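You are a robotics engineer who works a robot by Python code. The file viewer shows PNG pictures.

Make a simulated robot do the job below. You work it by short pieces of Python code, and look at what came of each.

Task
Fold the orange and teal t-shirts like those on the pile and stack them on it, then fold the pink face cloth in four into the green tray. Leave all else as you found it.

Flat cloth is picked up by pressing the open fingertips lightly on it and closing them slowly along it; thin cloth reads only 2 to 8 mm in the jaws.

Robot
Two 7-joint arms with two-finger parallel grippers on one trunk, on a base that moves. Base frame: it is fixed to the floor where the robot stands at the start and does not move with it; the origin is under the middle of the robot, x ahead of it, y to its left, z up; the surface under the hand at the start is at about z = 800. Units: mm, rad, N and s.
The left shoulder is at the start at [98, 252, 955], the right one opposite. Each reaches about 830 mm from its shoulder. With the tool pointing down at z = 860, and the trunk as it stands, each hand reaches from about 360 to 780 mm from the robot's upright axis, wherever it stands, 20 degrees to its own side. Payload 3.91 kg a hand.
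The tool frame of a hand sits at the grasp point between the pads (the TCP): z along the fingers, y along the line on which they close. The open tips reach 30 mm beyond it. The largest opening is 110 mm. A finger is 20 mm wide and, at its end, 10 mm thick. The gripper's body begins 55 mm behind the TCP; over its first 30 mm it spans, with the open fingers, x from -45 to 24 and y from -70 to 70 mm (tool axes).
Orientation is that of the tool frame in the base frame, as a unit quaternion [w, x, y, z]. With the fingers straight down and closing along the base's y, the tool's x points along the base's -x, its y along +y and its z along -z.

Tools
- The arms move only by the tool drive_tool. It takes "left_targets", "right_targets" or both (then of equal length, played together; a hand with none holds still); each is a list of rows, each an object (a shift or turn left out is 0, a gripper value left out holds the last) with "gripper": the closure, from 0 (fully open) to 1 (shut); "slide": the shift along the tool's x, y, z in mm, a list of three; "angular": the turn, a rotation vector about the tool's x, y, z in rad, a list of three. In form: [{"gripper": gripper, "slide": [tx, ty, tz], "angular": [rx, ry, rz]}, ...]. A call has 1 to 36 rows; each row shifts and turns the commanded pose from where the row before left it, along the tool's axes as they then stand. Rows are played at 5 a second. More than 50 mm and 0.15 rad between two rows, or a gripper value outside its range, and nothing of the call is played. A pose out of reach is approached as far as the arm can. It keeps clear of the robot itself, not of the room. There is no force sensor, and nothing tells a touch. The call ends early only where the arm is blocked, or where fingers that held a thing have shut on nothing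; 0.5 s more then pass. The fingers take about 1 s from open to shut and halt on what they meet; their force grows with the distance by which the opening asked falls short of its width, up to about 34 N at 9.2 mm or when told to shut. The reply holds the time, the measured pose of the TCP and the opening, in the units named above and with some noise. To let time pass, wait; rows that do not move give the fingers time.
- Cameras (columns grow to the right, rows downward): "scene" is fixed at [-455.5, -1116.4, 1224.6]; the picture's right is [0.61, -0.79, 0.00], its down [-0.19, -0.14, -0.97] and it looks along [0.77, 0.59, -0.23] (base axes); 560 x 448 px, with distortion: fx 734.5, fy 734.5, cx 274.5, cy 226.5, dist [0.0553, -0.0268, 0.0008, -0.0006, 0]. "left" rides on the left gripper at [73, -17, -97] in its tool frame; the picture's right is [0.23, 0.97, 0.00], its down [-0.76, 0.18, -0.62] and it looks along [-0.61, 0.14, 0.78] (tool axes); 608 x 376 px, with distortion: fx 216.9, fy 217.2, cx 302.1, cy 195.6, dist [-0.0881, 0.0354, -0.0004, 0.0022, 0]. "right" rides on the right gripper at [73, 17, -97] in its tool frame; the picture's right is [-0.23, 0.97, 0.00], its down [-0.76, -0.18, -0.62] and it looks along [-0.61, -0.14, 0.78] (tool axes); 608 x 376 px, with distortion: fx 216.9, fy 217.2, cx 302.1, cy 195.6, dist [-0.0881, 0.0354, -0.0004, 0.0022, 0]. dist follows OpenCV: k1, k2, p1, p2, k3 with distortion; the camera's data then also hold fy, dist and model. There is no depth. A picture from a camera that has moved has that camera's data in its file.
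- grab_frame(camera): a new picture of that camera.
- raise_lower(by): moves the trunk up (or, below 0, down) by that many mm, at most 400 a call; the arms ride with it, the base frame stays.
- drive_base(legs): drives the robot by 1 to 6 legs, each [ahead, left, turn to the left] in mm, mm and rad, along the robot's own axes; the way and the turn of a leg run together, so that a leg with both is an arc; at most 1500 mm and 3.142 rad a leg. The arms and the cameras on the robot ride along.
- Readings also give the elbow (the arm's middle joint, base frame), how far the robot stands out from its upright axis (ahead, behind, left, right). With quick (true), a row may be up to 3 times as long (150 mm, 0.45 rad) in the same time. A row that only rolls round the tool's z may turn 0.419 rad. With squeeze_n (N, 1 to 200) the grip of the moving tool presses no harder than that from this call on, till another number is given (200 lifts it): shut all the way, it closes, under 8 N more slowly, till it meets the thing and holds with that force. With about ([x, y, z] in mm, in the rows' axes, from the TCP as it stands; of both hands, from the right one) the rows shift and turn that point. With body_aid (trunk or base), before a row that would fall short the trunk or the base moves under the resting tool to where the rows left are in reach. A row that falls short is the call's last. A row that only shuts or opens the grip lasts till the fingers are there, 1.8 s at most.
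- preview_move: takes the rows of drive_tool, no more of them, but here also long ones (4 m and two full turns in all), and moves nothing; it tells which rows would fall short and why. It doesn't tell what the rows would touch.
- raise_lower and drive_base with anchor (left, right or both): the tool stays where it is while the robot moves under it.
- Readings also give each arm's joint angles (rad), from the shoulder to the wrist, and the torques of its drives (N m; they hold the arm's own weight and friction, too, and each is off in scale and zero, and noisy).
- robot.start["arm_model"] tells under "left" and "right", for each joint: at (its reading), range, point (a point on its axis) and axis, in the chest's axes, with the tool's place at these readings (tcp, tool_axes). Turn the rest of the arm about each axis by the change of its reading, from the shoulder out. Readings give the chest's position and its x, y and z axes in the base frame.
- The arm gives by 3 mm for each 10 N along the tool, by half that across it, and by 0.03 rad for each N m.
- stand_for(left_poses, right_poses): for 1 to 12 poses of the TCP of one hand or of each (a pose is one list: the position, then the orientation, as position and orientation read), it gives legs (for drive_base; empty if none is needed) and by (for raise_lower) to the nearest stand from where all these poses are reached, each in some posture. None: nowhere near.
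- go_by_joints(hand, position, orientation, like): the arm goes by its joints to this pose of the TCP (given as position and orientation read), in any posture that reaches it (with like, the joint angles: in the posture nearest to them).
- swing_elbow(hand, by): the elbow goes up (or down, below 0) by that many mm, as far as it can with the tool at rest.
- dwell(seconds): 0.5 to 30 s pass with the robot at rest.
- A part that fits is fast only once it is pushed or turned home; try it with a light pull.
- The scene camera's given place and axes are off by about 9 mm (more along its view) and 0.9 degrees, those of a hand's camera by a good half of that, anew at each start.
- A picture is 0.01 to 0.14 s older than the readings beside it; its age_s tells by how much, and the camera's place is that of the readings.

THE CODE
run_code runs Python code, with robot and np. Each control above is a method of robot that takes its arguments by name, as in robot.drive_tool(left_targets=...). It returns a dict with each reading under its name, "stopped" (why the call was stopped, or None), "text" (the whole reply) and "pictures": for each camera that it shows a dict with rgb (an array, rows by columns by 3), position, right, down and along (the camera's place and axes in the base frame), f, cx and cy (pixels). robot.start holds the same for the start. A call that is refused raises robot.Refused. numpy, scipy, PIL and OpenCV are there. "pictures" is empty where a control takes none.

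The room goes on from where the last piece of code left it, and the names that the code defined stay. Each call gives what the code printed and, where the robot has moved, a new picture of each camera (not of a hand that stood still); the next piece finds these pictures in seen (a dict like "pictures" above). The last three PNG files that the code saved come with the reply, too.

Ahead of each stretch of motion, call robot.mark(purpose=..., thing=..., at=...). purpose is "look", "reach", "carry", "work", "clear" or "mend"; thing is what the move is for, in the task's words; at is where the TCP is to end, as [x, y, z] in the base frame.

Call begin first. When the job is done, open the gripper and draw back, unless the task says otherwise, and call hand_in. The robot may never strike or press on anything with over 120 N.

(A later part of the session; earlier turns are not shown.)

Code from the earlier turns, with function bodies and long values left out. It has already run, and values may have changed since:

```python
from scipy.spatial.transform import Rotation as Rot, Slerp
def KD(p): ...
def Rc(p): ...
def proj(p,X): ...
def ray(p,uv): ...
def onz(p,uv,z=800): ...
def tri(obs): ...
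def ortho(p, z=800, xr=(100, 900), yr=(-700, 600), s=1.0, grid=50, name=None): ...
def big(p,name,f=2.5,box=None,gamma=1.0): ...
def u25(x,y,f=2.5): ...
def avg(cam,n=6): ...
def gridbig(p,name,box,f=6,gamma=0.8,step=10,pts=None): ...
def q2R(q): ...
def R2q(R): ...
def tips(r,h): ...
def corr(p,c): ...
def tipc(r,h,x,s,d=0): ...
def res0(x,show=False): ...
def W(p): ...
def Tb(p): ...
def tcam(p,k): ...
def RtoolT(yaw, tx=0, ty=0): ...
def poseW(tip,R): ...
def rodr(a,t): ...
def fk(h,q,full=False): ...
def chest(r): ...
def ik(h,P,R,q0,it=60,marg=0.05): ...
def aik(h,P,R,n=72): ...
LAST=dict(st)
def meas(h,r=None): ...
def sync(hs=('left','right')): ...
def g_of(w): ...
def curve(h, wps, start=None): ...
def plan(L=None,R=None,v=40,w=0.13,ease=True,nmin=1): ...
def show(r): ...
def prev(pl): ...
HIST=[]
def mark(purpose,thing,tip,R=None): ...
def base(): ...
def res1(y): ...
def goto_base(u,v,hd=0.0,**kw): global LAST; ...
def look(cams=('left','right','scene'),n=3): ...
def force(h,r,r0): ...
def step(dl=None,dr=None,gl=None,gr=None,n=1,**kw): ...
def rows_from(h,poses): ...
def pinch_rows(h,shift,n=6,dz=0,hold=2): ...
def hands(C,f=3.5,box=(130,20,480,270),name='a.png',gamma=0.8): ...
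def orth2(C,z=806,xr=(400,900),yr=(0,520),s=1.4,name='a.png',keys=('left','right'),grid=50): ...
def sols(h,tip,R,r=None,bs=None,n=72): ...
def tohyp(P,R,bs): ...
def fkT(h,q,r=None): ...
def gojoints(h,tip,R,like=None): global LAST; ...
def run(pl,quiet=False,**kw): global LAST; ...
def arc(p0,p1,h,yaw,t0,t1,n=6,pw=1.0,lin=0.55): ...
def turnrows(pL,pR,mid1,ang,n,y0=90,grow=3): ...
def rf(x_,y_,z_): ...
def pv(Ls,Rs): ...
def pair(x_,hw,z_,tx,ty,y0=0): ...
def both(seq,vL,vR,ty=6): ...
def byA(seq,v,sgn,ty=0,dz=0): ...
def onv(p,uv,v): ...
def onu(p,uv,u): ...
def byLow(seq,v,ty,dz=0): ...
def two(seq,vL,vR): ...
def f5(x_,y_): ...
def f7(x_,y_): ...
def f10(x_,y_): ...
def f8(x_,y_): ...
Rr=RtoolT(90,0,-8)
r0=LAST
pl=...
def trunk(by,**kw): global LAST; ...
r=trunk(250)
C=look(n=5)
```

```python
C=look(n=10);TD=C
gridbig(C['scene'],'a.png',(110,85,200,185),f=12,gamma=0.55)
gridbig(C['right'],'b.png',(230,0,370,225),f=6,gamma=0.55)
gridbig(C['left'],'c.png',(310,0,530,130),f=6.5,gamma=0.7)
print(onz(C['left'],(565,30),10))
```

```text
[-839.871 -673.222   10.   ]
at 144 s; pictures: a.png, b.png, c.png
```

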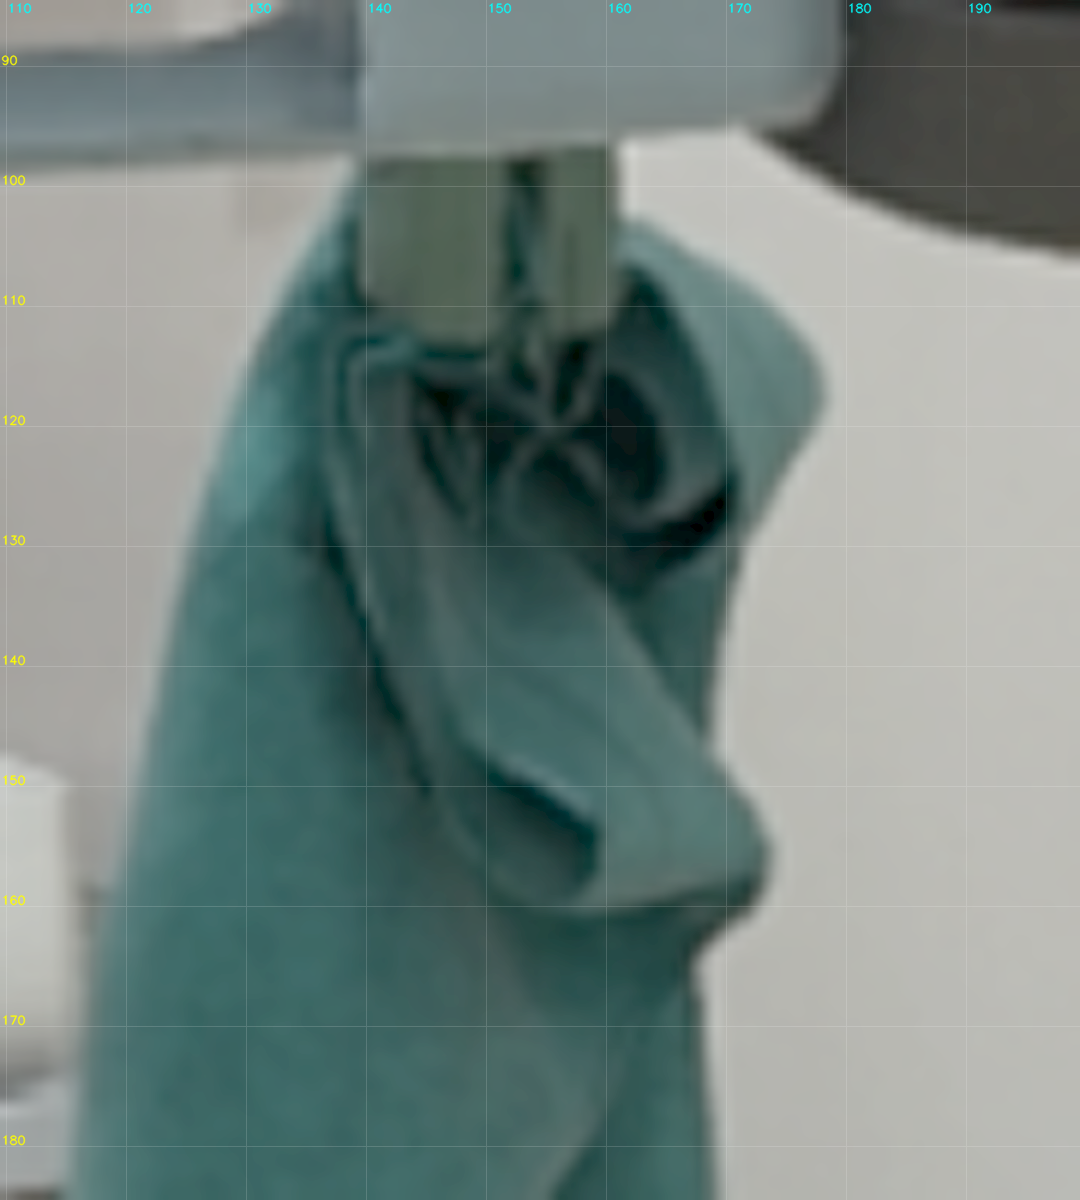

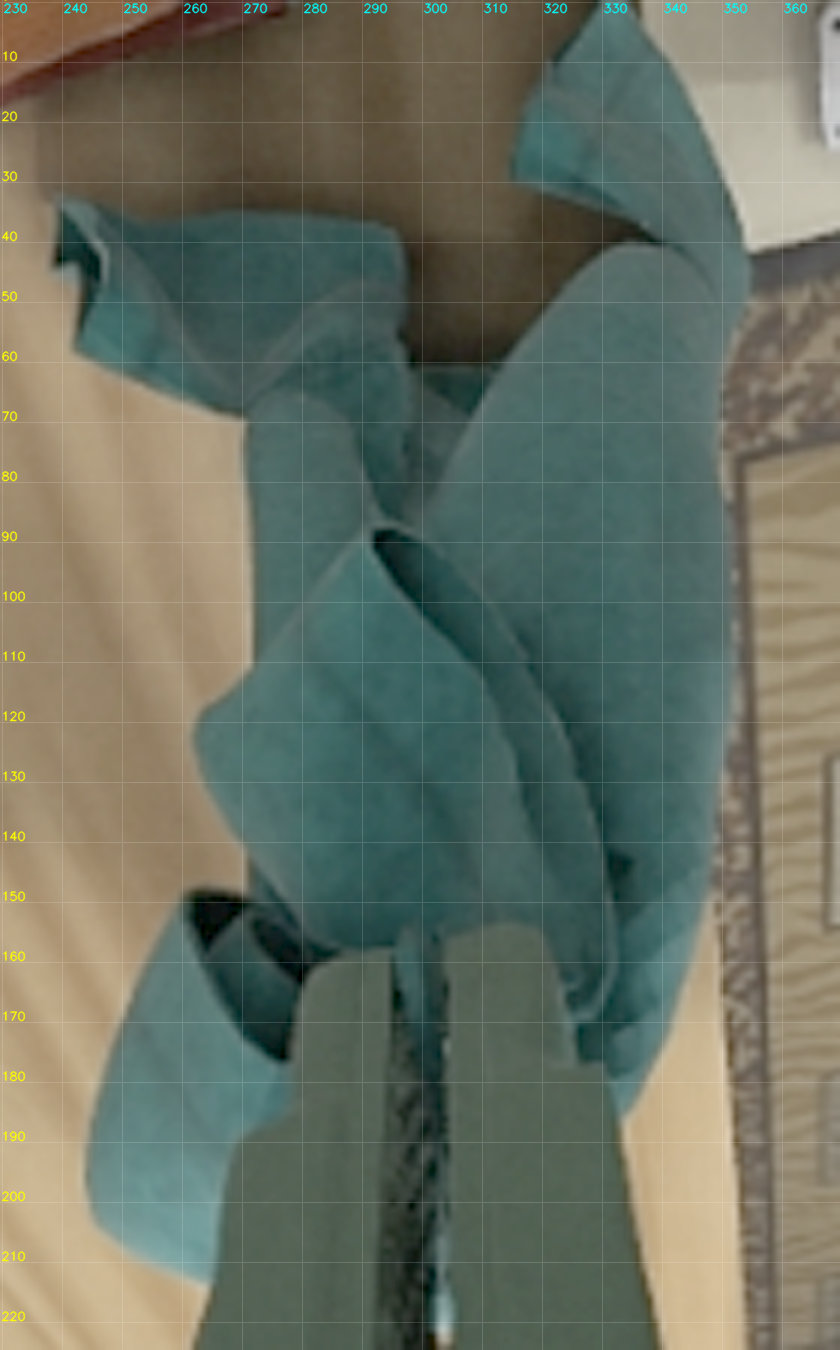

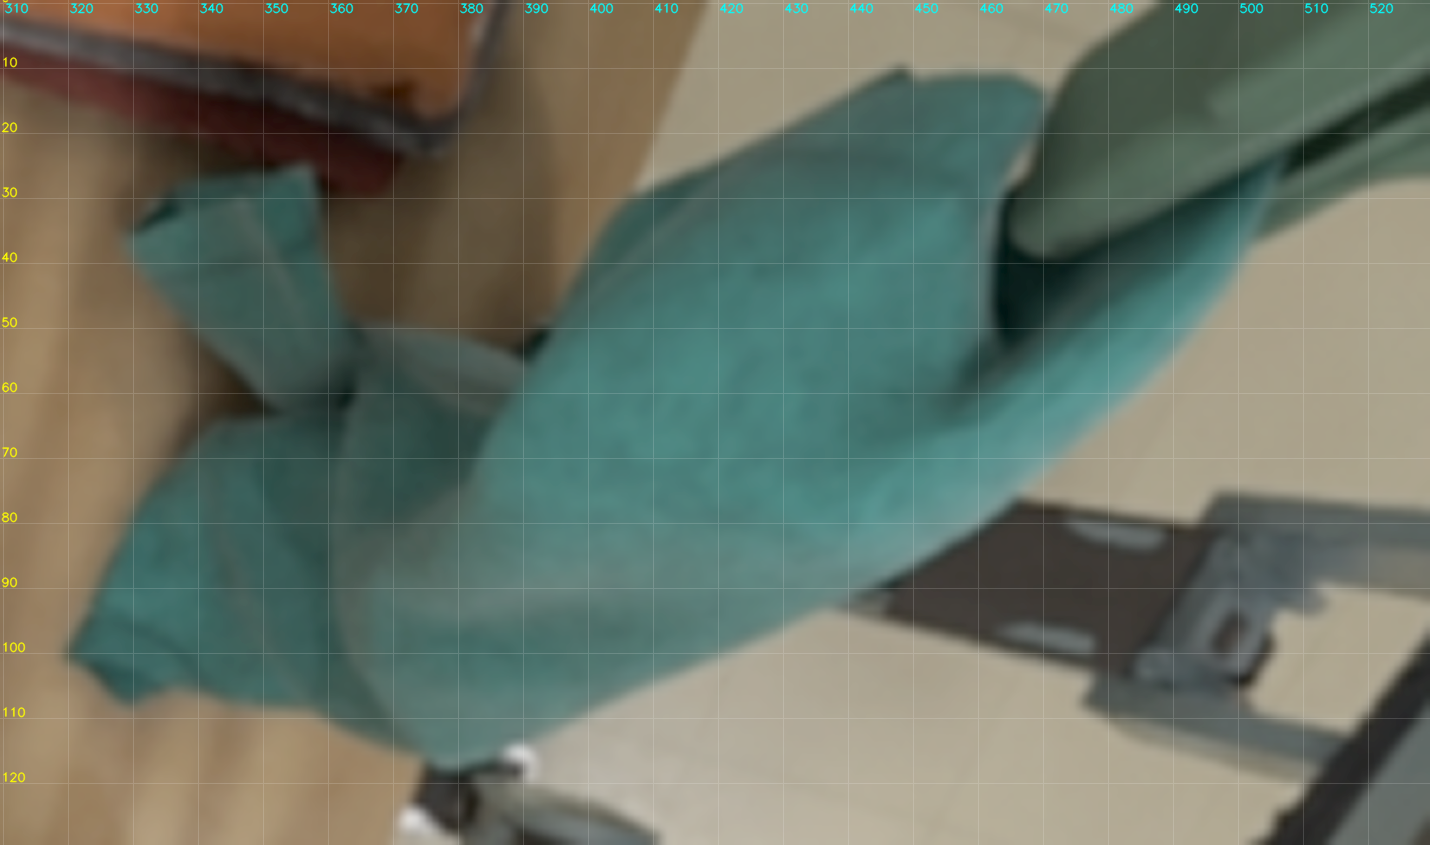

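```python
import inspect
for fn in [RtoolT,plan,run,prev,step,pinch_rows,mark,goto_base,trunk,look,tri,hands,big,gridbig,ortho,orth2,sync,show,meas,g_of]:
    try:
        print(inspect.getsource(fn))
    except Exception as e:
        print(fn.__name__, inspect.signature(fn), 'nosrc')
C=look()
print(C.keys())
show()
big(C['scene'],'s.png',2)
big(C['left'],'l.png',2)
big(C['right'],'r.png',2)
```

```text
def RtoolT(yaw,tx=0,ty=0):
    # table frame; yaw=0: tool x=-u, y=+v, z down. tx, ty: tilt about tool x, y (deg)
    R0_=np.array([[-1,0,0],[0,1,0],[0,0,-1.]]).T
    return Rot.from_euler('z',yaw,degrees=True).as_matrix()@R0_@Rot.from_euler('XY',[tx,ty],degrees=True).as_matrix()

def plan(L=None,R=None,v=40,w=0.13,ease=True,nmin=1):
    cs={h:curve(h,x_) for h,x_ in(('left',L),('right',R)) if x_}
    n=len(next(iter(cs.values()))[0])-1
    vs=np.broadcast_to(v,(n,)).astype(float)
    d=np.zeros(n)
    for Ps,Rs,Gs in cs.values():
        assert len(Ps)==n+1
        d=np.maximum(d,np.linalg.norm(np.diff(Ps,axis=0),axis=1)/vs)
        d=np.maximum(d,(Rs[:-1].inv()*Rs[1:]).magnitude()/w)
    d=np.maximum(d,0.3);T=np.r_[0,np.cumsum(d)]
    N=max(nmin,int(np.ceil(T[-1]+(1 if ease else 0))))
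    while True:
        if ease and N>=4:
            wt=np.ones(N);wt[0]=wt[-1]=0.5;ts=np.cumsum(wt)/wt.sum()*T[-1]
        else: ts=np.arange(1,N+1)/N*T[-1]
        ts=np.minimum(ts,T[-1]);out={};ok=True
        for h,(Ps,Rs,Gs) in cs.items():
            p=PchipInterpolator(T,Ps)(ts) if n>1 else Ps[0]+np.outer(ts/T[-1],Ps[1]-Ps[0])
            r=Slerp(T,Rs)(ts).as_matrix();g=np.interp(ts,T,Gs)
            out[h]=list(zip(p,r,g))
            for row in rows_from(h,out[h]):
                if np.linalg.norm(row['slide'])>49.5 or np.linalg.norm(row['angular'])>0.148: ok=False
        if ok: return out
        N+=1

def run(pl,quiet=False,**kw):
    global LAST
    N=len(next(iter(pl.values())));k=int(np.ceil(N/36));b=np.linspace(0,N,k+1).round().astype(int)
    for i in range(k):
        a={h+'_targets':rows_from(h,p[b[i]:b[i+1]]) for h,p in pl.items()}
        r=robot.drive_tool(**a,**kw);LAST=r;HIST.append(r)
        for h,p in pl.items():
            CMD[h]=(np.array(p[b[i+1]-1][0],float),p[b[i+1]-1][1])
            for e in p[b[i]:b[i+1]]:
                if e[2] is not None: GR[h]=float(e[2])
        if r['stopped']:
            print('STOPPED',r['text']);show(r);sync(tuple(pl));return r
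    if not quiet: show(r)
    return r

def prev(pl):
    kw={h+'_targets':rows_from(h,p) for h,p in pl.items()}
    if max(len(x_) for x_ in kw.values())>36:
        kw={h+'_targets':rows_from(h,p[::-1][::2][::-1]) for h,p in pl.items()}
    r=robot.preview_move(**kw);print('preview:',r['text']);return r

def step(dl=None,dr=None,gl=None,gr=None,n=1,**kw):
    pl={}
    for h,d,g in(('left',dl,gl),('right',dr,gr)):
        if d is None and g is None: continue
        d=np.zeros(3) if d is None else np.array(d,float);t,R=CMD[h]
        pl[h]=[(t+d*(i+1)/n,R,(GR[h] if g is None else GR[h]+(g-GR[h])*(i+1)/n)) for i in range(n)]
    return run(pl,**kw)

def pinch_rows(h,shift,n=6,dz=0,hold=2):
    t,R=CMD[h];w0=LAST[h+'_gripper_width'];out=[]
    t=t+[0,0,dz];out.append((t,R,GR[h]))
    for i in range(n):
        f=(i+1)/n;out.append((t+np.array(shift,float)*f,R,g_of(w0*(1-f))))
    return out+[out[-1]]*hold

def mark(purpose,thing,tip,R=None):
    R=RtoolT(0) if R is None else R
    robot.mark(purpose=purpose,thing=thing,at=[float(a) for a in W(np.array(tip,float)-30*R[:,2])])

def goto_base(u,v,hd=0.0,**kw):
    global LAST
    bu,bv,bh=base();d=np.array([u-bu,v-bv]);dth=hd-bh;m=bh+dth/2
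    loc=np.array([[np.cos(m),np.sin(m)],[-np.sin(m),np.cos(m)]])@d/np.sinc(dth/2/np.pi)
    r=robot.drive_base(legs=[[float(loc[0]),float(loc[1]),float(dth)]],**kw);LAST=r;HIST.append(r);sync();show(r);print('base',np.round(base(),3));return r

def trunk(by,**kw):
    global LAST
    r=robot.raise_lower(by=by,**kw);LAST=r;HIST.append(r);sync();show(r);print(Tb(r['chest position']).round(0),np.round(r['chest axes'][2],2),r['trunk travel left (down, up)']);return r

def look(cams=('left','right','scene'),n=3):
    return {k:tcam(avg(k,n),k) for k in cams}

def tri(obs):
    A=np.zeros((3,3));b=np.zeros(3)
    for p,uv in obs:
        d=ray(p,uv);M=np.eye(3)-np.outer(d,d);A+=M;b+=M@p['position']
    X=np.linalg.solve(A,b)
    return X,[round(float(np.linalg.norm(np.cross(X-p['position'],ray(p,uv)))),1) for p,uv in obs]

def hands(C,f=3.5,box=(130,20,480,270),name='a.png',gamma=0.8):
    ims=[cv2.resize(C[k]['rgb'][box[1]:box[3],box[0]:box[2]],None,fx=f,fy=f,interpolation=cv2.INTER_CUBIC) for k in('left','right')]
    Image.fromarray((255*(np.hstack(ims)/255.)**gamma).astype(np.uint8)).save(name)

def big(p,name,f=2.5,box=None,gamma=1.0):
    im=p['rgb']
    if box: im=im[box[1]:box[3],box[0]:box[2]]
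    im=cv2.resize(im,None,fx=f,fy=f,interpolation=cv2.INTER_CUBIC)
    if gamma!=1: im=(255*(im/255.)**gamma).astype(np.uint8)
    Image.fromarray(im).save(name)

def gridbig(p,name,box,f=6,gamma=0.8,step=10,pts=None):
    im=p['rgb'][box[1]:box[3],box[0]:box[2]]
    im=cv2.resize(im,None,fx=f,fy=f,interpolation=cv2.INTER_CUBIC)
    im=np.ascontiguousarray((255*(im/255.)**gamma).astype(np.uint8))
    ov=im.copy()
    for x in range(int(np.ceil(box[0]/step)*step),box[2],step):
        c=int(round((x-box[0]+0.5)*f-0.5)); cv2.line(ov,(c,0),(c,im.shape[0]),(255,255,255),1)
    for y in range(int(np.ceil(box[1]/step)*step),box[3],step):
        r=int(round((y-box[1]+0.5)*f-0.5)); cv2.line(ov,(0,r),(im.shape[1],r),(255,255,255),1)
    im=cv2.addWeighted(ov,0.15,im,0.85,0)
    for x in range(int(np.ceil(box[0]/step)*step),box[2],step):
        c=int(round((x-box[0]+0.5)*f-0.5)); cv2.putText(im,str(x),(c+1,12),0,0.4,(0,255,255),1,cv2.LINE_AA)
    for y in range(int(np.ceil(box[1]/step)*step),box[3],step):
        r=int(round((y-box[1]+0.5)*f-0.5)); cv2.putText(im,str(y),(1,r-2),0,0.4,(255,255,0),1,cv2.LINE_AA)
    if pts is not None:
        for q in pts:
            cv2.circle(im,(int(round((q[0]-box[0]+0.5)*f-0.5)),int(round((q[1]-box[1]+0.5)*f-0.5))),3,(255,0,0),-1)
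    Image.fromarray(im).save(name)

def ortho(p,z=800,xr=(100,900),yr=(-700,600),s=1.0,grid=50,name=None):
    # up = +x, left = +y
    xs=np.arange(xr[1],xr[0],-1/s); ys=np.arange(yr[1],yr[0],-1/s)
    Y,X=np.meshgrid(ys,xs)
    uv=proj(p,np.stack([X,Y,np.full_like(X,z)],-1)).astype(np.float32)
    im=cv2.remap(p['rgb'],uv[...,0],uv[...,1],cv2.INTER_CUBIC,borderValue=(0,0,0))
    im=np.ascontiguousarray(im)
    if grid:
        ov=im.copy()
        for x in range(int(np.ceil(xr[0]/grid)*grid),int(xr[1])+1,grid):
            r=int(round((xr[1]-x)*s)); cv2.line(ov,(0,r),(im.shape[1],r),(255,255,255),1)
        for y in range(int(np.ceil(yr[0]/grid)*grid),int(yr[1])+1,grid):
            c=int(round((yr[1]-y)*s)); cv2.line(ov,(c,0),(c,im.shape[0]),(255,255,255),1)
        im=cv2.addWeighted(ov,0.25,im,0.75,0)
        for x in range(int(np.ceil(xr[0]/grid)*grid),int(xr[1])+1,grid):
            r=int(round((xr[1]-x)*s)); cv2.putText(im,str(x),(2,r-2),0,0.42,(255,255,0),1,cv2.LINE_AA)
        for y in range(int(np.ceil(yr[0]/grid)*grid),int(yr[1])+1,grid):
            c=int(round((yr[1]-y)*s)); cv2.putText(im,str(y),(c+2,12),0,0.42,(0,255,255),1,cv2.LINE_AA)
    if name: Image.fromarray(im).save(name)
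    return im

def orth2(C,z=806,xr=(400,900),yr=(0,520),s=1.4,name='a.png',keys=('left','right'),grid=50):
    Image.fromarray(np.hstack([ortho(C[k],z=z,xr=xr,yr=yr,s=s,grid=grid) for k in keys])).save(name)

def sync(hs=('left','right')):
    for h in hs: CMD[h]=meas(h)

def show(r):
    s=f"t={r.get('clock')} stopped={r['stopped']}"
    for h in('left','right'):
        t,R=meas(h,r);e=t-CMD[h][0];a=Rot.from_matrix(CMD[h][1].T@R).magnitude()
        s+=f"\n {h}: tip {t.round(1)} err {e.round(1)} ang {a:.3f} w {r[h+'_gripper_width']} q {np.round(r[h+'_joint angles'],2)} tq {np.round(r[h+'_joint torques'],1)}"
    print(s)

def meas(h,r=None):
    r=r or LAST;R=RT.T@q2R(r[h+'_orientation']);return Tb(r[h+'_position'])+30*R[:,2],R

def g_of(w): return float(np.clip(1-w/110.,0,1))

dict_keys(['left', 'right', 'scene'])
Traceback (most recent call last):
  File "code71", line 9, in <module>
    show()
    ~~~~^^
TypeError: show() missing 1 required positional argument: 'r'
at 144 s; pictures: none, as the robot has not moved
```

```python
show(LAST)
big(C['scene'],'s.png',2)
big(C['left'],'l.png',2)
big(C['right'],'r.png',2)
for k in C: print(k,C[k]['position'].round(0),C[k]['along'].round(2),C[k]['right'].round(2))
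```

```text
t=143.5 stopped=None
 left: tip [ 515.1  -71.1 1204.5] err [0. 0. 0.] ang 0.000 w 39.6 q [ 2.17  0.27 -1.38  1.2  -1.3   1.77 -0.56] tq [20.8  0.8  6.5 -2.2 -0.  -0.2  0.1]
 right: tip [ 385.3 -196.3 1128.1] err [0. 0. 0.] ang 0.000 w 4.0 q [ 1.87  0.56 -1.15  1.96  1.76 -1.71 -0.14] tq [16.4  1.4  6.8 -0.4  0.   0.2  0.2]
left [ 533. -123. 1346.] [-0.16  0.46 -0.87] [-0.97 -0.23  0.05]
right [ 367. -296. 1230.] [ 0.14  0.77 -0.62] [-0.97  0.22  0.05]
scene [  -30. -1196.  1229.] [ 0.51  0.82 -0.25] [ 0.85 -0.53 -0.  ]
at 144 s; pictures: s.png, l.png, r.png
```

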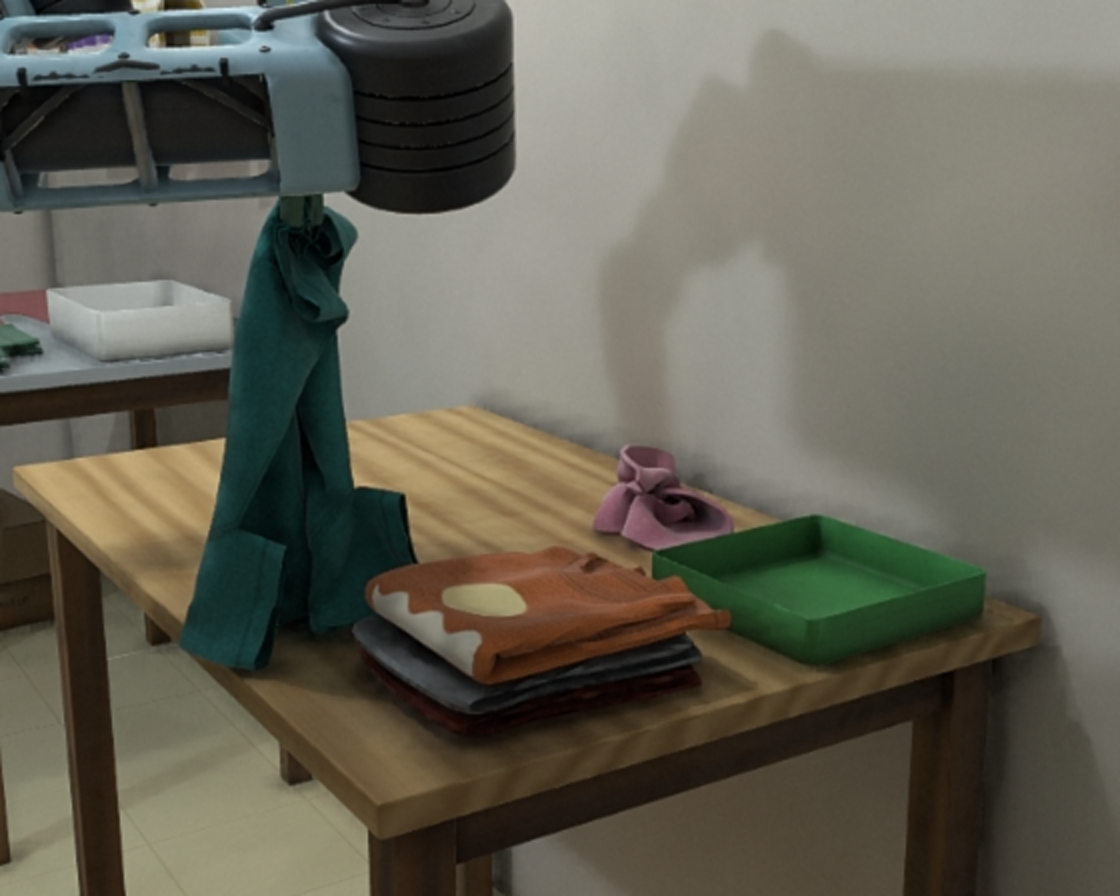

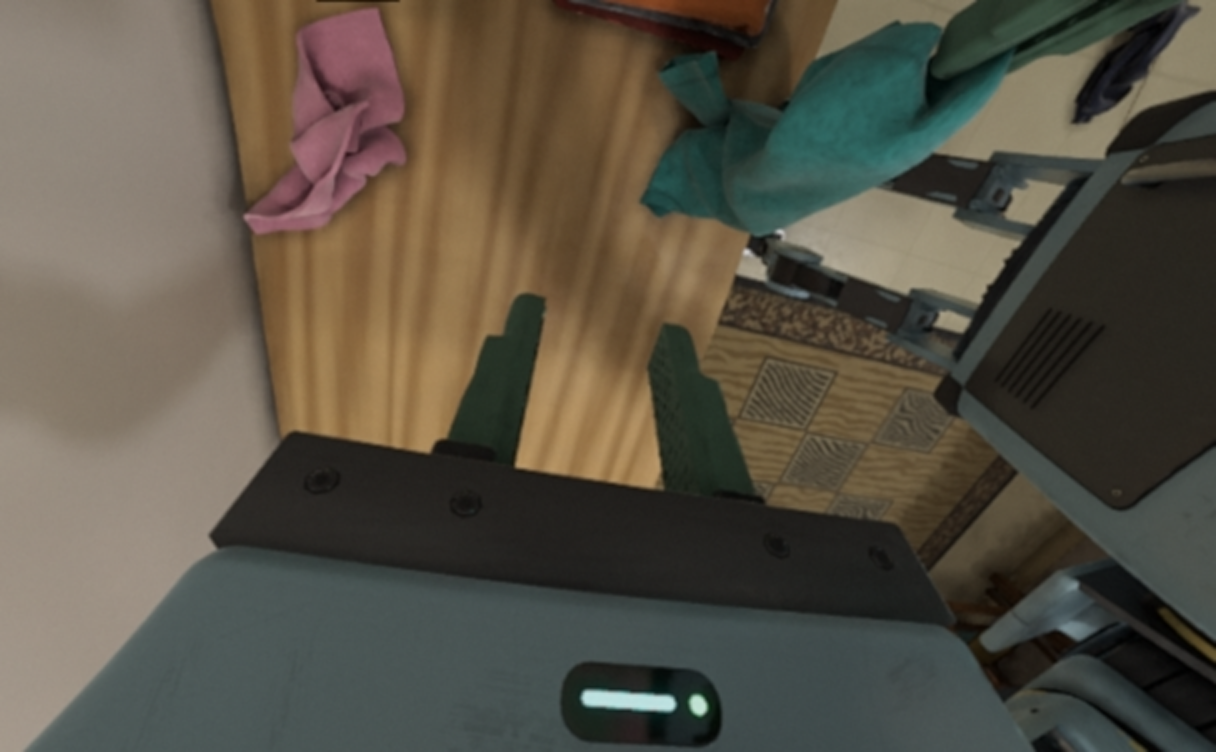

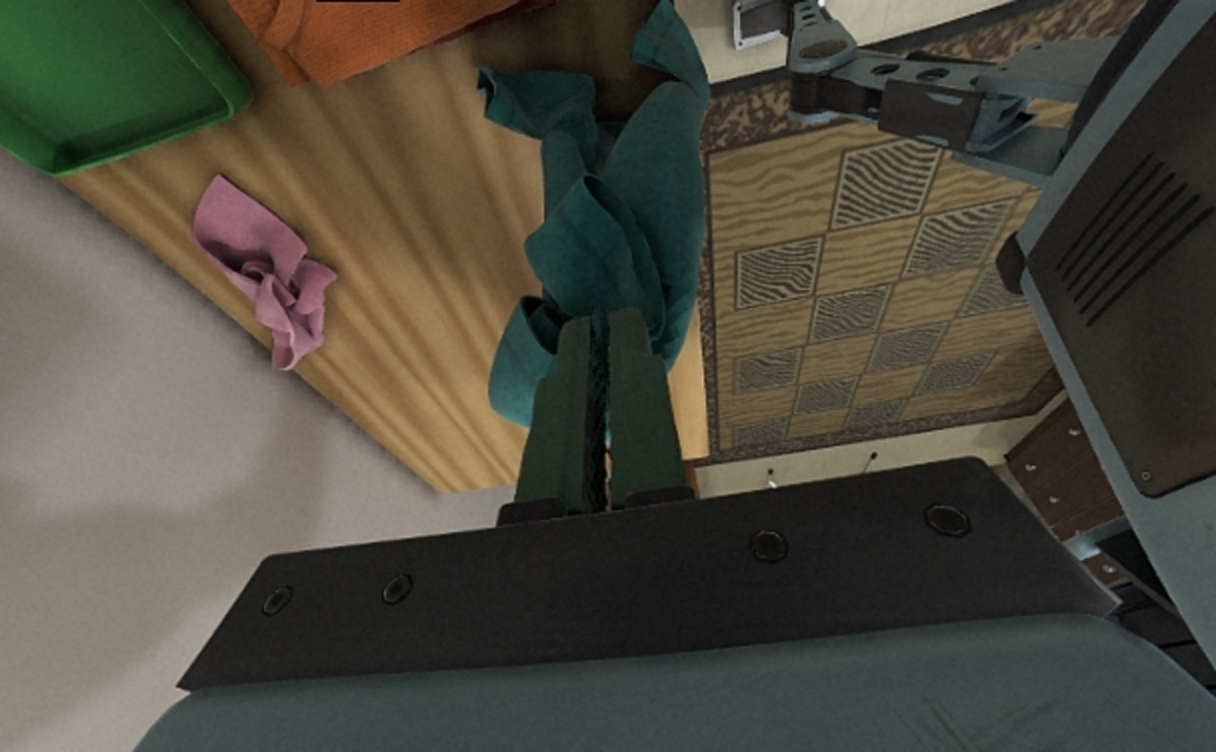

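```python
C=look(n=8)
TD=C
gridbig(C['scene'],'s.png',(100,80,230,240),f=7,gamma=0.55)
gridbig(C['right'],'r.png',(220,0,380,230),f=5,gamma=0.55)
gridbig(C['left'],'l.png',(300,0,540,140),f=5,gamma=0.7)
print(tri([(C['right'],(292,87.5)),(C['scene'],(158,160))]))
print(tri([(C['right'],(263,121)),(C['scene'],(174,157))]))
```

```text
(array([ 384.513, -219.682, 1059.249]), [0.4, 0.4])
(array([ 418.596, -196.576, 1057.566]), [0.9, 0.9])
at 144 s; pictures: s.png, r.png, l.png
```

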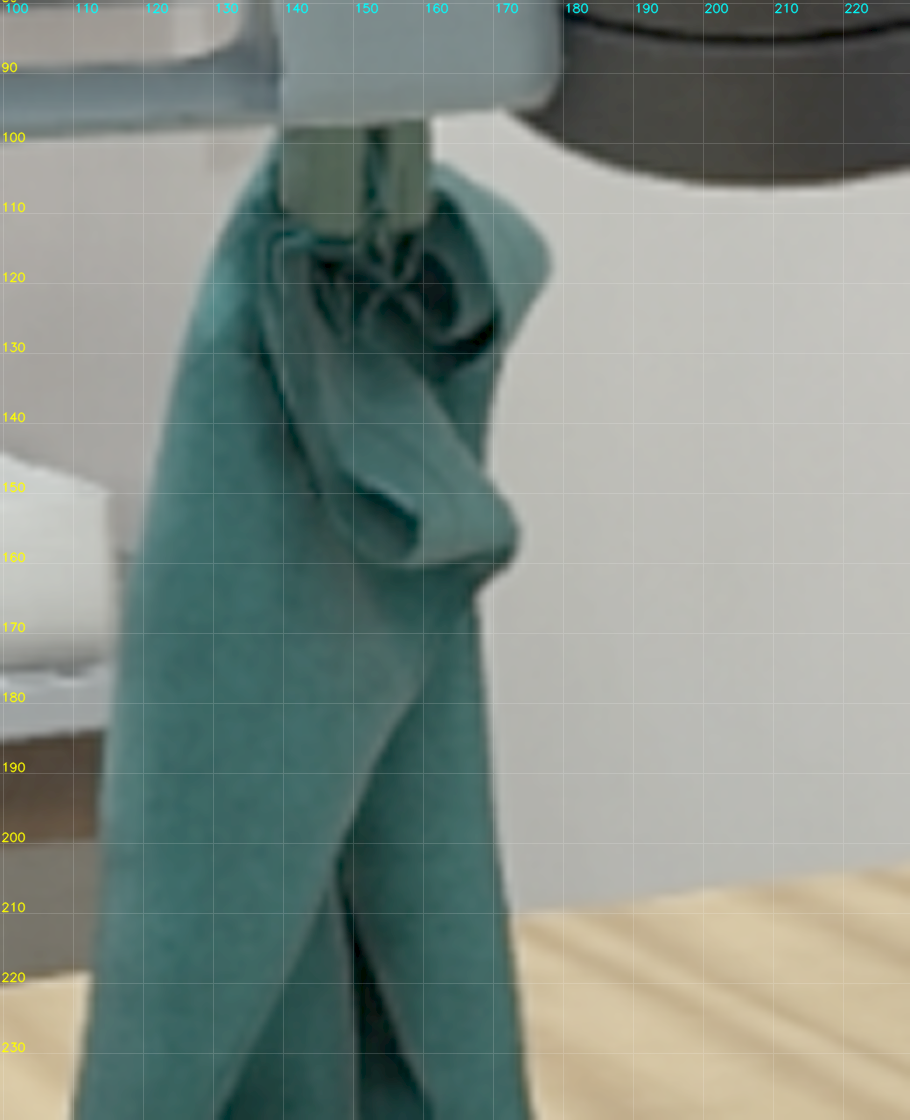

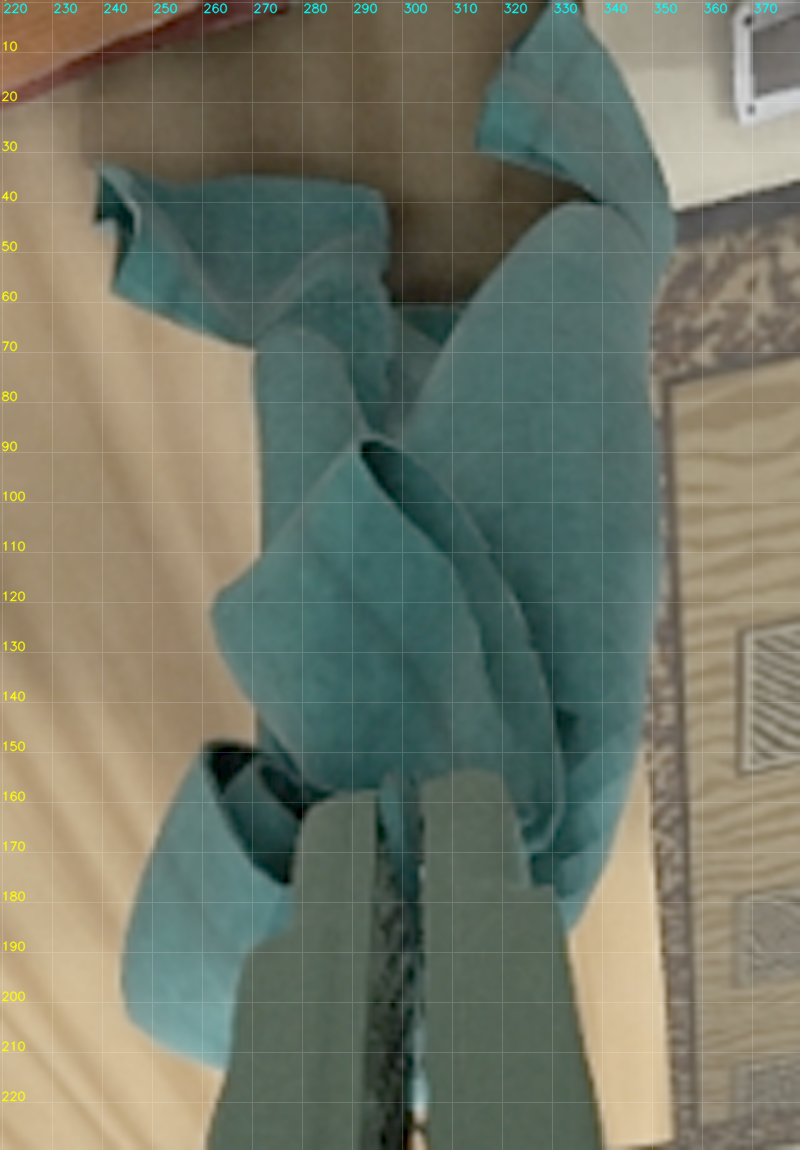

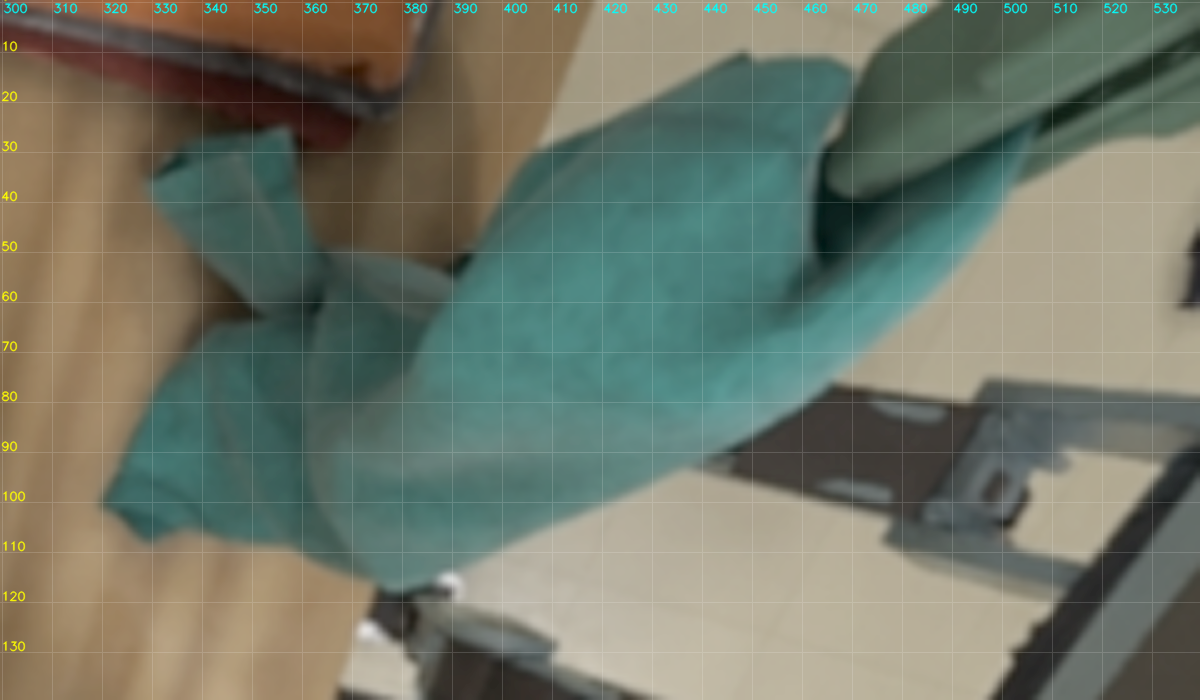

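```python
print(tri([(C['right'],(260,149)),(C['scene'],(169,128)),(C['left'],(447,10))]))
print(tri([(C['right'],(260,149)),(C['scene'],(169,128))]))
print(tri([(C['right'],(243,200)),(C['scene'],(178,117))]))
print(tri([(C['right'],(327,168)),(C['scene'],(137,114))]))
for h in ('left','right'):
    print(h,[j['range'] for j in robot.start['arm_model'][h]['joints']] if 'joints' in robot.start['arm_model'][h] else robot.start['arm_model'][h])
```

```text
(array([ 408.941, -208.258, 1107.236]), [4.8, 4.8, 3.7])
(array([ 414.062, -199.044, 1101.229]), [1.6, 1.6])
(array([ 446.813, -157.407, 1111.721]), [0.3, 0.3])
(array([ 368.711, -188.083, 1122.917]), [0.2, 0.2])
left {'at': [2.81242, 0.2042, -1.35595, 1.50831, -1.00269, 1.89211, -1.68704], 'range': [[-1.15192, 2.96706], [-0.40143, 2.56563], [-2.56563, 2.56563], [0.03491, 2.51327], [-2.86234, 2.86234], [-2.00713, 2.00713], [-3.00197, 3.00197]], 'point': [[20.0, 182.0, 0.0], [20.0, 252.0, 0.0], [51.6, 272.3, 92.5], [121.2, 290.8, 316.1], [119.4, 206.1, 374.2], [94.8, 9.2, 439.7], [129.0, 9.1, 396.7]], 'axis': [[0.0, -1.0, 0.0], [-0.9463, 0.0, 0.3232], [-0.3165, -0.2028, -0.9266], [0.9385, -0.2088, -0.2749], [0.1178, 0.9422, -0.3138], [0.7785, 0.1086, 0.6182], [-0.6221, 0.0033, 0.7829]], 'slides': [False, False, False, False, False, False, False], 'tcp': [213.0, 8.6, 291.0], 'tool_axes': [[-0.7829, 0.0075, -0.6221], [0.0079, 1.0, 0.0021], [0.6221, -0.0033, -0.7829]]}
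right {'at': [0.60685, 2.21238, 0.55641, 1.98514, 2.35078, -1.66208, 0.6641], 'range': [[-1.15192, 2.96706], [-0.40143, 2.56563], [-2.56563, 2.56563], [0.03491, 2.51327], [-2.86234, 2.86234], [-2.00713, 2.00713], [-3.00197, 3.00197]], 'point': [[20.0, -182.0, 0.0], [20.0, -252.0, 0.0], [-14.1, -332.0, 49.1], [-79.9, -509.1, 188.6], [-29.2, -467.2, 267.5], [86.7, -339.3, 385.2], [120.9, -338.8, 342.1]], 'axis': [[0.0, -1.0, 0.0], [-0.8215, 0.0, -0.5703], [-0.3413, -0.8011, 0.4916], [-0.8218, 0.5082, 0.2576], [0.555, 0.6119, 0.5635], [0.4864, -0.7882, 0.3769], [0.6214, 0.0088, -0.7835]], 'slides': [False, False, False, False, False, False, False], 'tcp': [204.8, -337.7, 236.4], 'tool_axes': [[-0.7835, 0.0014, -0.6214], [-0.0044, 1.0, 0.0078], [0.6214, 0.0088, -0.7835]]}
at 144 s; pictures: none, as the robot has not moved
```

```python
tR0,RR0=meas('right')
cornerT=np.array([384.5,-219.7,1059.2]);seamT=np.array([418.6,-196.6,1057.6]);hemT=np.array([368.7,-188.1,1122.9])
def Rz(a): return Rot.from_euler('z',a,degrees=True).as_matrix()
def Rdir(az,el,roll=0):
    # fingers point to azimuth az (deg, table), el below level; roll 0: camera on top, closing level
    z=np.array([np.cos(np.radians(az))*np.cos(np.radians(el)),np.sin(np.radians(az))*np.cos(np.radians(el)),-np.sin(np.radians(el))])
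    y=np.array([np.sin(np.radians(az)),-np.cos(np.radians(az)),0]);x=np.cross(y,z)
    return np.c_[x,y,z]@Rot.from_euler('z',roll,degrees=True).as_matrix()
print(Rdir(0,90).round(2),RtoolT(180).round(2))
n_=np.cross(cornerT-hemT,seamT-cornerT);n_/=np.linalg.norm(n_);print(n_)
for D in(-45,-70,-90):
    for x_ in (480,560):
        tR=rf(x_,-40,1140);RR=Rz(D)@RR0
        c=tR+Rz(D)@(cornerT-tR0);az=34+D
        RL=Rdir(az,10,0)
        tL=c+RL[:,2]*25+[0,0,14]
        Q,m,E=sols('left',tL,RL);Q2,m2,E2=sols('right',tR,RR)
        print(D,x_,'L margin',m.max().round(2) if len(m) else None,Q[m.argmax()].round(2) if len(m) else '','R',m2.max().round(2),Q2[m2.argmax()].round(2))
        pl=plan(L=[(tL-RL[:,2]*110+[0,0,20],RL,None),(tL,RL,None)],R=[(tR,RR,None),(tR,RR,None)])
        prev(pl)
```

```text
[[ 1.  0.  0.]
 [ 0. -1.  0.]
 [ 0.  0. -1.]] [[ 1. -0.  0.]
 [-0. -1.  0.]
 [ 0.  0. -1.]]
[ 0.507 -0.715  0.481]
-45 480 L margin 0.42 [ 0.96  0.05 -1.14  2.1  -0.53 -1.52 -2.23] R 0.64 [ 2.31  0.43 -1.68  1.73  1.84 -1.36  0.5 ]
preview: left hand would fall short: row 12 (row 12: joint 4 at its end (1 is at the shoulder); short by 7.0 mm and 0.052 rad; another posture of the arm reaches the last pose; with body_aid the robot looks for a place from which the rows are in reach)
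-45 560 L margin 0.57 [ 1.32  0.16 -1.3   1.88 -0.27 -1.44 -1.9 ] R 0.67 [ 2.3   0.31 -1.78  1.37  1.92 -1.34  0.24]
preview: every row is in reach
-70 480 L margin 0.28 [ 0.76  0.15 -0.83  2.23 -0.04 -1.09 -2.69] R 0.61 [ 2.35  0.38 -1.72  1.74  1.8  -1.39  0.98]
preview: left hand would fall short: row 9, 10, 11, 12, 13 (row 9: joint 4 at its end (1 is at the shoulder); short by 7.0 mm and 0.052 rad; another posture of the arm reaches the last pose; with body_aid the robot looks for a place from which the rows are in reach)
-70 560 L margin 0.53 [ 1.05  0.28 -0.94  1.98  0.07 -0.92 -2.46] R 0.63 [ 2.34  0.27 -1.82  1.4   1.86 -1.35  0.73]
preview: left hand would fall short: row 12, 13, 14, 15, 16 (row 12: joint 5 at its end (1 is at the shoulder); short by 5.0 mm and 0.035 rad; another posture of the arm reaches the last pose; with body_aid the robot looks for a place from which the rows are in reach)
-90 480 L margin 0.33 [ 1.06  0.5  -0.99  2.18  0.45 -0.72 -2.64] R 0.57 [ 2.39  0.33 -1.76  1.72  1.8  -1.43  1.34]
preview: every row is in reach
-90 560 L margin 0.62 [ 1.45  0.56 -1.33  1.9   0.42 -0.41 -2.33] R 0.6 [ 2.37  0.22 -1.86  1.37  1.85 -1.39  1.09]
preview: every row is in reach
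at 144 s; pictures: scene
```

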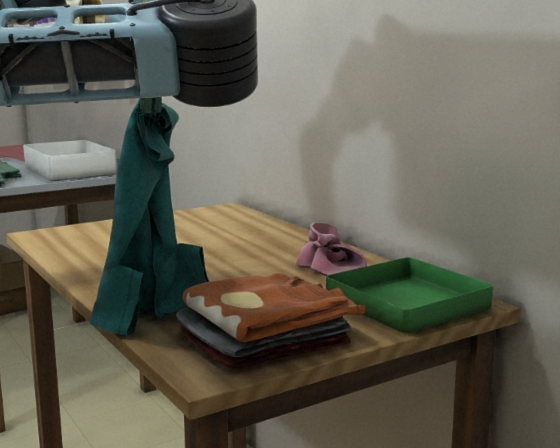

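```python
qL=np.array(LAST['left_joint angles']);qR=np.array(LAST['right_joint angles'])
def near(h,tip,R,q0,mmin=0.15,bs=None,cond=None):
    Q,m,E=sols(h,tip,R,bs=bs)
    ok=m>mmin
    if cond is not None and len(Q): ok&=cond(Q)
    if not ok.any(): return None,None
    d=np.linalg.norm(Q-q0,axis=1)+1e3*~ok;i=d.argmin();return Q[i],m[i]
for D in(-70,-90,-105):
  for x_,y_ in ((480,-80),(560,-80),(480,-160),(560,-160)):
    for z_ in (1140,1220):
        tR=rf(x_,y_,z_);RR=Rz(D)@RtoolT(90,0,-14)
        c=tR+Rz(D)@(cornerT-tR0);az=34+D-8
        RL=Rdir(az,20,0);tL=c+RL[:,2]*25+[0,0,18]
        q,m=near('left',tL,RL,qL,cond=lambda Q:Q[:,5]>0.3);q2,m2=near('right',tR,RR,qR)
        print(D,x_,y_,z_,None if q is None else (q.round(2),m.round(2)),None if q2 is None else (q2.round(2),m2.round(2)))
```

```text
-70 480 -80 1140 None (array([ 1.98,  0.47, -1.26,  1.8 ,  1.54, -1.76,  0.97]), np.float64(0.25))
-70 480 -80 1220 (array([ 1.45,  0.25, -1.08,  2.15, -2.7 ,  1.28,  0.85]), np.float64(0.16)) (array([ 2.13,  0.42, -1.22,  1.66,  1.65, -1.85,  0.92]), np.float64(0.16))
-70 560 -80 1140 None (array([ 1.98,  0.37, -1.29,  1.46,  1.47, -1.72,  0.72]), np.float64(0.29))
-70 560 -80 1220 (array([ 1.38,  0.19, -0.93,  1.89, -2.63,  1.14,  0.57]), np.float64(0.23)) (array([ 2.12,  0.31, -1.24,  1.31,  1.54, -1.82,  0.66]), np.float64(0.18))
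-70 480 -160 1140 None (array([ 1.92,  0.67, -1.17,  1.89,  1.54, -1.8 ,  0.84]), np.float64(0.21))
-70 480 -160 1220 (array([ 1.8 ,  0.12, -1.42,  1.94, -2.7 ,  1.16,  1.22]), np.float64(0.16)) (array([ 2.17,  0.64, -1.26,  1.75,  1.72, -1.82,  0.8 ]), np.float64(0.19))
-70 560 -160 1140 None (array([ 1.93,  0.56, -1.21,  1.55,  1.46, -1.76,  0.62]), np.float64(0.25))
-70 560 -160 1220 (array([ 1.52,  0.03, -1.1 ,  1.69, -2.7 ,  1.08,  0.73]), np.float64(0.16)) (array([ 2.15,  0.51, -1.3 ,  1.41,  1.61, -1.8 ,  0.57]), np.float64(0.21))
-90 480 -80 1140 (array([ 1.12,  0.33, -0.91,  2.06, -2.37,  0.95,  0.21]), np.float64(0.45)) (array([ 2.03,  0.43, -1.33,  1.79,  1.53, -1.79,  1.34]), np.float64(0.22))
-90 480 -80 1220 (array([ 1.31,  0.29, -0.86,  2.08, -2.27,  1.08,  0.31]), np.float64(0.44)) (array([ 2.24,  0.4 , -1.36,  1.65,  1.7 , -1.82,  1.27]), np.float64(0.19))
-90 560 -80 1140 (array([ 1.27,  0.32, -0.96,  1.77, -2.15,  0.78,  0.04]), np.float64(0.71)) (array([ 1.97,  0.32, -1.26,  1.45,  1.39, -1.81,  1.08]), np.float64(0.2))
-90 560 -80 1220 (array([ 1.49,  0.34, -1.  ,  1.78, -2.06,  0.84,  0.17]), np.float64(0.73)) (array([ 2.16,  0.28, -1.3 ,  1.3 ,  1.52, -1.85,  1.01]), np.float64(0.16))
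-90 480 -160 1140 (array([ 1.17,  0.12, -1.01,  1.9 , -2.52,  0.95,  0.28]), np.float64(0.34)) (array([ 1.98,  0.64, -1.25,  1.89,  1.53, -1.82,  1.22]), np.float64(0.18))
-90 480 -160 1220 (array([ 1.35,  0.08, -0.94,  1.91, -2.42,  1.08,  0.36]), np.float64(0.44)) (array([ 2.22,  0.61, -1.33,  1.75,  1.7 , -1.85,  1.16]), np.float64(0.16))
-90 560 -160 1140 (array([ 1.32,  0.12, -1.03,  1.6 , -2.29,  0.77,  0.12]), np.float64(0.52)) (array([ 1.98,  0.53, -1.29,  1.55,  1.44, -1.78,  0.99]), np.float64(0.23))
-90 560 -160 1220 (array([ 1.52,  0.13, -1.04,  1.62, -2.19,  0.84,  0.23]), np.float64(0.53)) (array([ 2.19,  0.48, -1.36,  1.41,  1.59, -1.82,  0.93]), np.float64(0.19))
-105 480 -80 1140 (array([ 1.36,  0.48, -1.13,  1.93, -1.81,  0.67, -0.14]), np.float64(0.58)) (array([ 2.09,  0.4 , -1.39,  1.76,  1.56, -1.8 ,  1.6 ]), np.float64(0.21))
-105 480 -80 1220 (array([ 1.47,  0.43, -1.  ,  1.94, -1.77,  0.83, -0.04]), np.float64(0.57)) (array([ 2.28,  0.37, -1.42,  1.62,  1.72, -1.83,  1.52]), np.float64(0.17))
-105 560 -80 1140 (array([ 1.45,  0.4 , -1.13,  1.6 , -1.5 ,  0.68, -0.5 ]), np.float64(0.8)) (array([ 2.01,  0.3 , -1.33,  1.42,  1.41, -1.82,  1.34]), np.float64(0.19))
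-105 560 -80 1220 (array([ 1.59,  0.39, -1.09,  1.61, -1.47,  0.76, -0.37]), np.float64(0.79)) (array([ 2.24,  0.25, -1.44,  1.26,  1.6 , -1.82,  1.26]), np.float64(0.19))
-105 480 -160 1140 (array([ 1.35,  0.23, -1.12,  1.78, -1.99,  0.73, -0.05]), np.float64(0.64)) (array([ 2.04,  0.62, -1.33,  1.87,  1.55, -1.83,  1.49]), np.float64(0.18))
-105 480 -160 1220 (array([ 1.5 ,  0.21, -1.06,  1.8 , -1.93,  0.83,  0.05]), np.float64(0.61)) (array([ 2.27,  0.58, -1.4 ,  1.73,  1.72, -1.86,  1.42]), np.float64(0.15))
-105 560 -160 1140 (array([ 1.48,  0.19, -1.17,  1.45, -1.62,  0.65, -0.41]), np.float64(0.59)) (array([ 1.97,  0.49, -1.27,  1.53,  1.39, -1.85,  1.25]), np.float64(0.16))
-105 560 -160 1220 (array([ 1.62,  0.18, -1.12,  1.46, -1.6 ,  0.73, -0.29]), np.float64(0.58)) (array([ 2.23,  0.45, -1.43,  1.39,  1.6 , -1.83,  1.19]), np.float64(0.18))
at 144 s; pictures: none, as the robot has not moved
```

```python
D=-100
def pres(D,tR):
    RR=Rz(D)@RR0;c=tR+Rz(D)@(cornerT-tR0);az=34+D-6
    RL=Rdir(az,14,0);tL=c+RL[:,2]*25+[0,0,16]
    return RR,c,RL,tL
tR=rf(540,-90,1160);RR,c,RL,tL=pres(D,tR)
pl=plan(L=[(tL-RL[:,2]*120+[0,0,5],RL,g_of(55)),(tL,RL,None)],R=[(tR,RR,None),(tR,RR,None)])
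p_=prev(pl)
if 'every row' in p_['text']:
    mark('carry','teal t-shirt',[550,10,1160],RR)
    goto_base(10,100)
    tR=rf(540,-90,1160);RR,c,RL,tL=pres(D,tR)
    pl=plan(L=[(tL-RL[:,2]*125+[0,0,5],RL,g_of(55))],R=[(tR,RR,None)])
    p_=prev(pl)
    if 'every row' in p_['text']:
        mark('reach','hem corner of the teal t-shirt',tL,RL)
        run(pl)
        C=look(n=5);big(C['scene'],'s.png',2,gamma=0.8);big(C['left'],'l.png',2,gamma=0.8);big(C['right'],'r.png',2,gamma=0.8)
        print(c,{k:proj(C[k],c).round(0) for k in C})
```

```text
preview: every row is in reach
t=147.2 stopped=None
 left: tip [ 544.   148.3 1205.6] err [0. 0. 0.] ang 0.000 w 39.6 q [ 2.17  0.27 -1.38  1.2  -1.3   1.77 -0.55] tq [21.4  0.1  6.5 -2.5 -0.  -0.1  0. ]
 right: tip [ 414.1   23.2 1129.9] err [0. 0. 0.] ang 0.000 w 4.0 q [ 1.87  0.56 -1.15  1.96  1.77 -1.71 -0.13] tq [15.4  1.2  7.  -0.4  0.1  0.2  0.2]
base [ 12.593 107.003  -0.005]
preview: every row is in reach
t=150.6 stopped=None
 left: tip [ 500.4  115.2 1137. ] err [0.7 1.1 0.7] ang 0.002 w 54.7 q [ 1.45  0.82 -1.12  2.04 -1.53  0.5  -0.24] tq [16.8  1.4  8.  -0.1  0.1 -0.8  0. ]
 right: tip [ 552.7   17.5 1159.4] err [ 0.1  0.5 -0.6] ang 0.005 w 4.0 q [ 2.1   0.34 -1.4   1.49  1.52 -1.77  1.31] tq [18.1  1.4  7.3 -0.6 -0.1  0.1  0.2]
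[ 529.709   21.817 1091.082] {'left': array([296., 132.]), 'right': array([293.,  87.]), 'scene': array([178., 117.])}
at 151 s; pictures: scene, right, left, s.png, l.png, r.png
```

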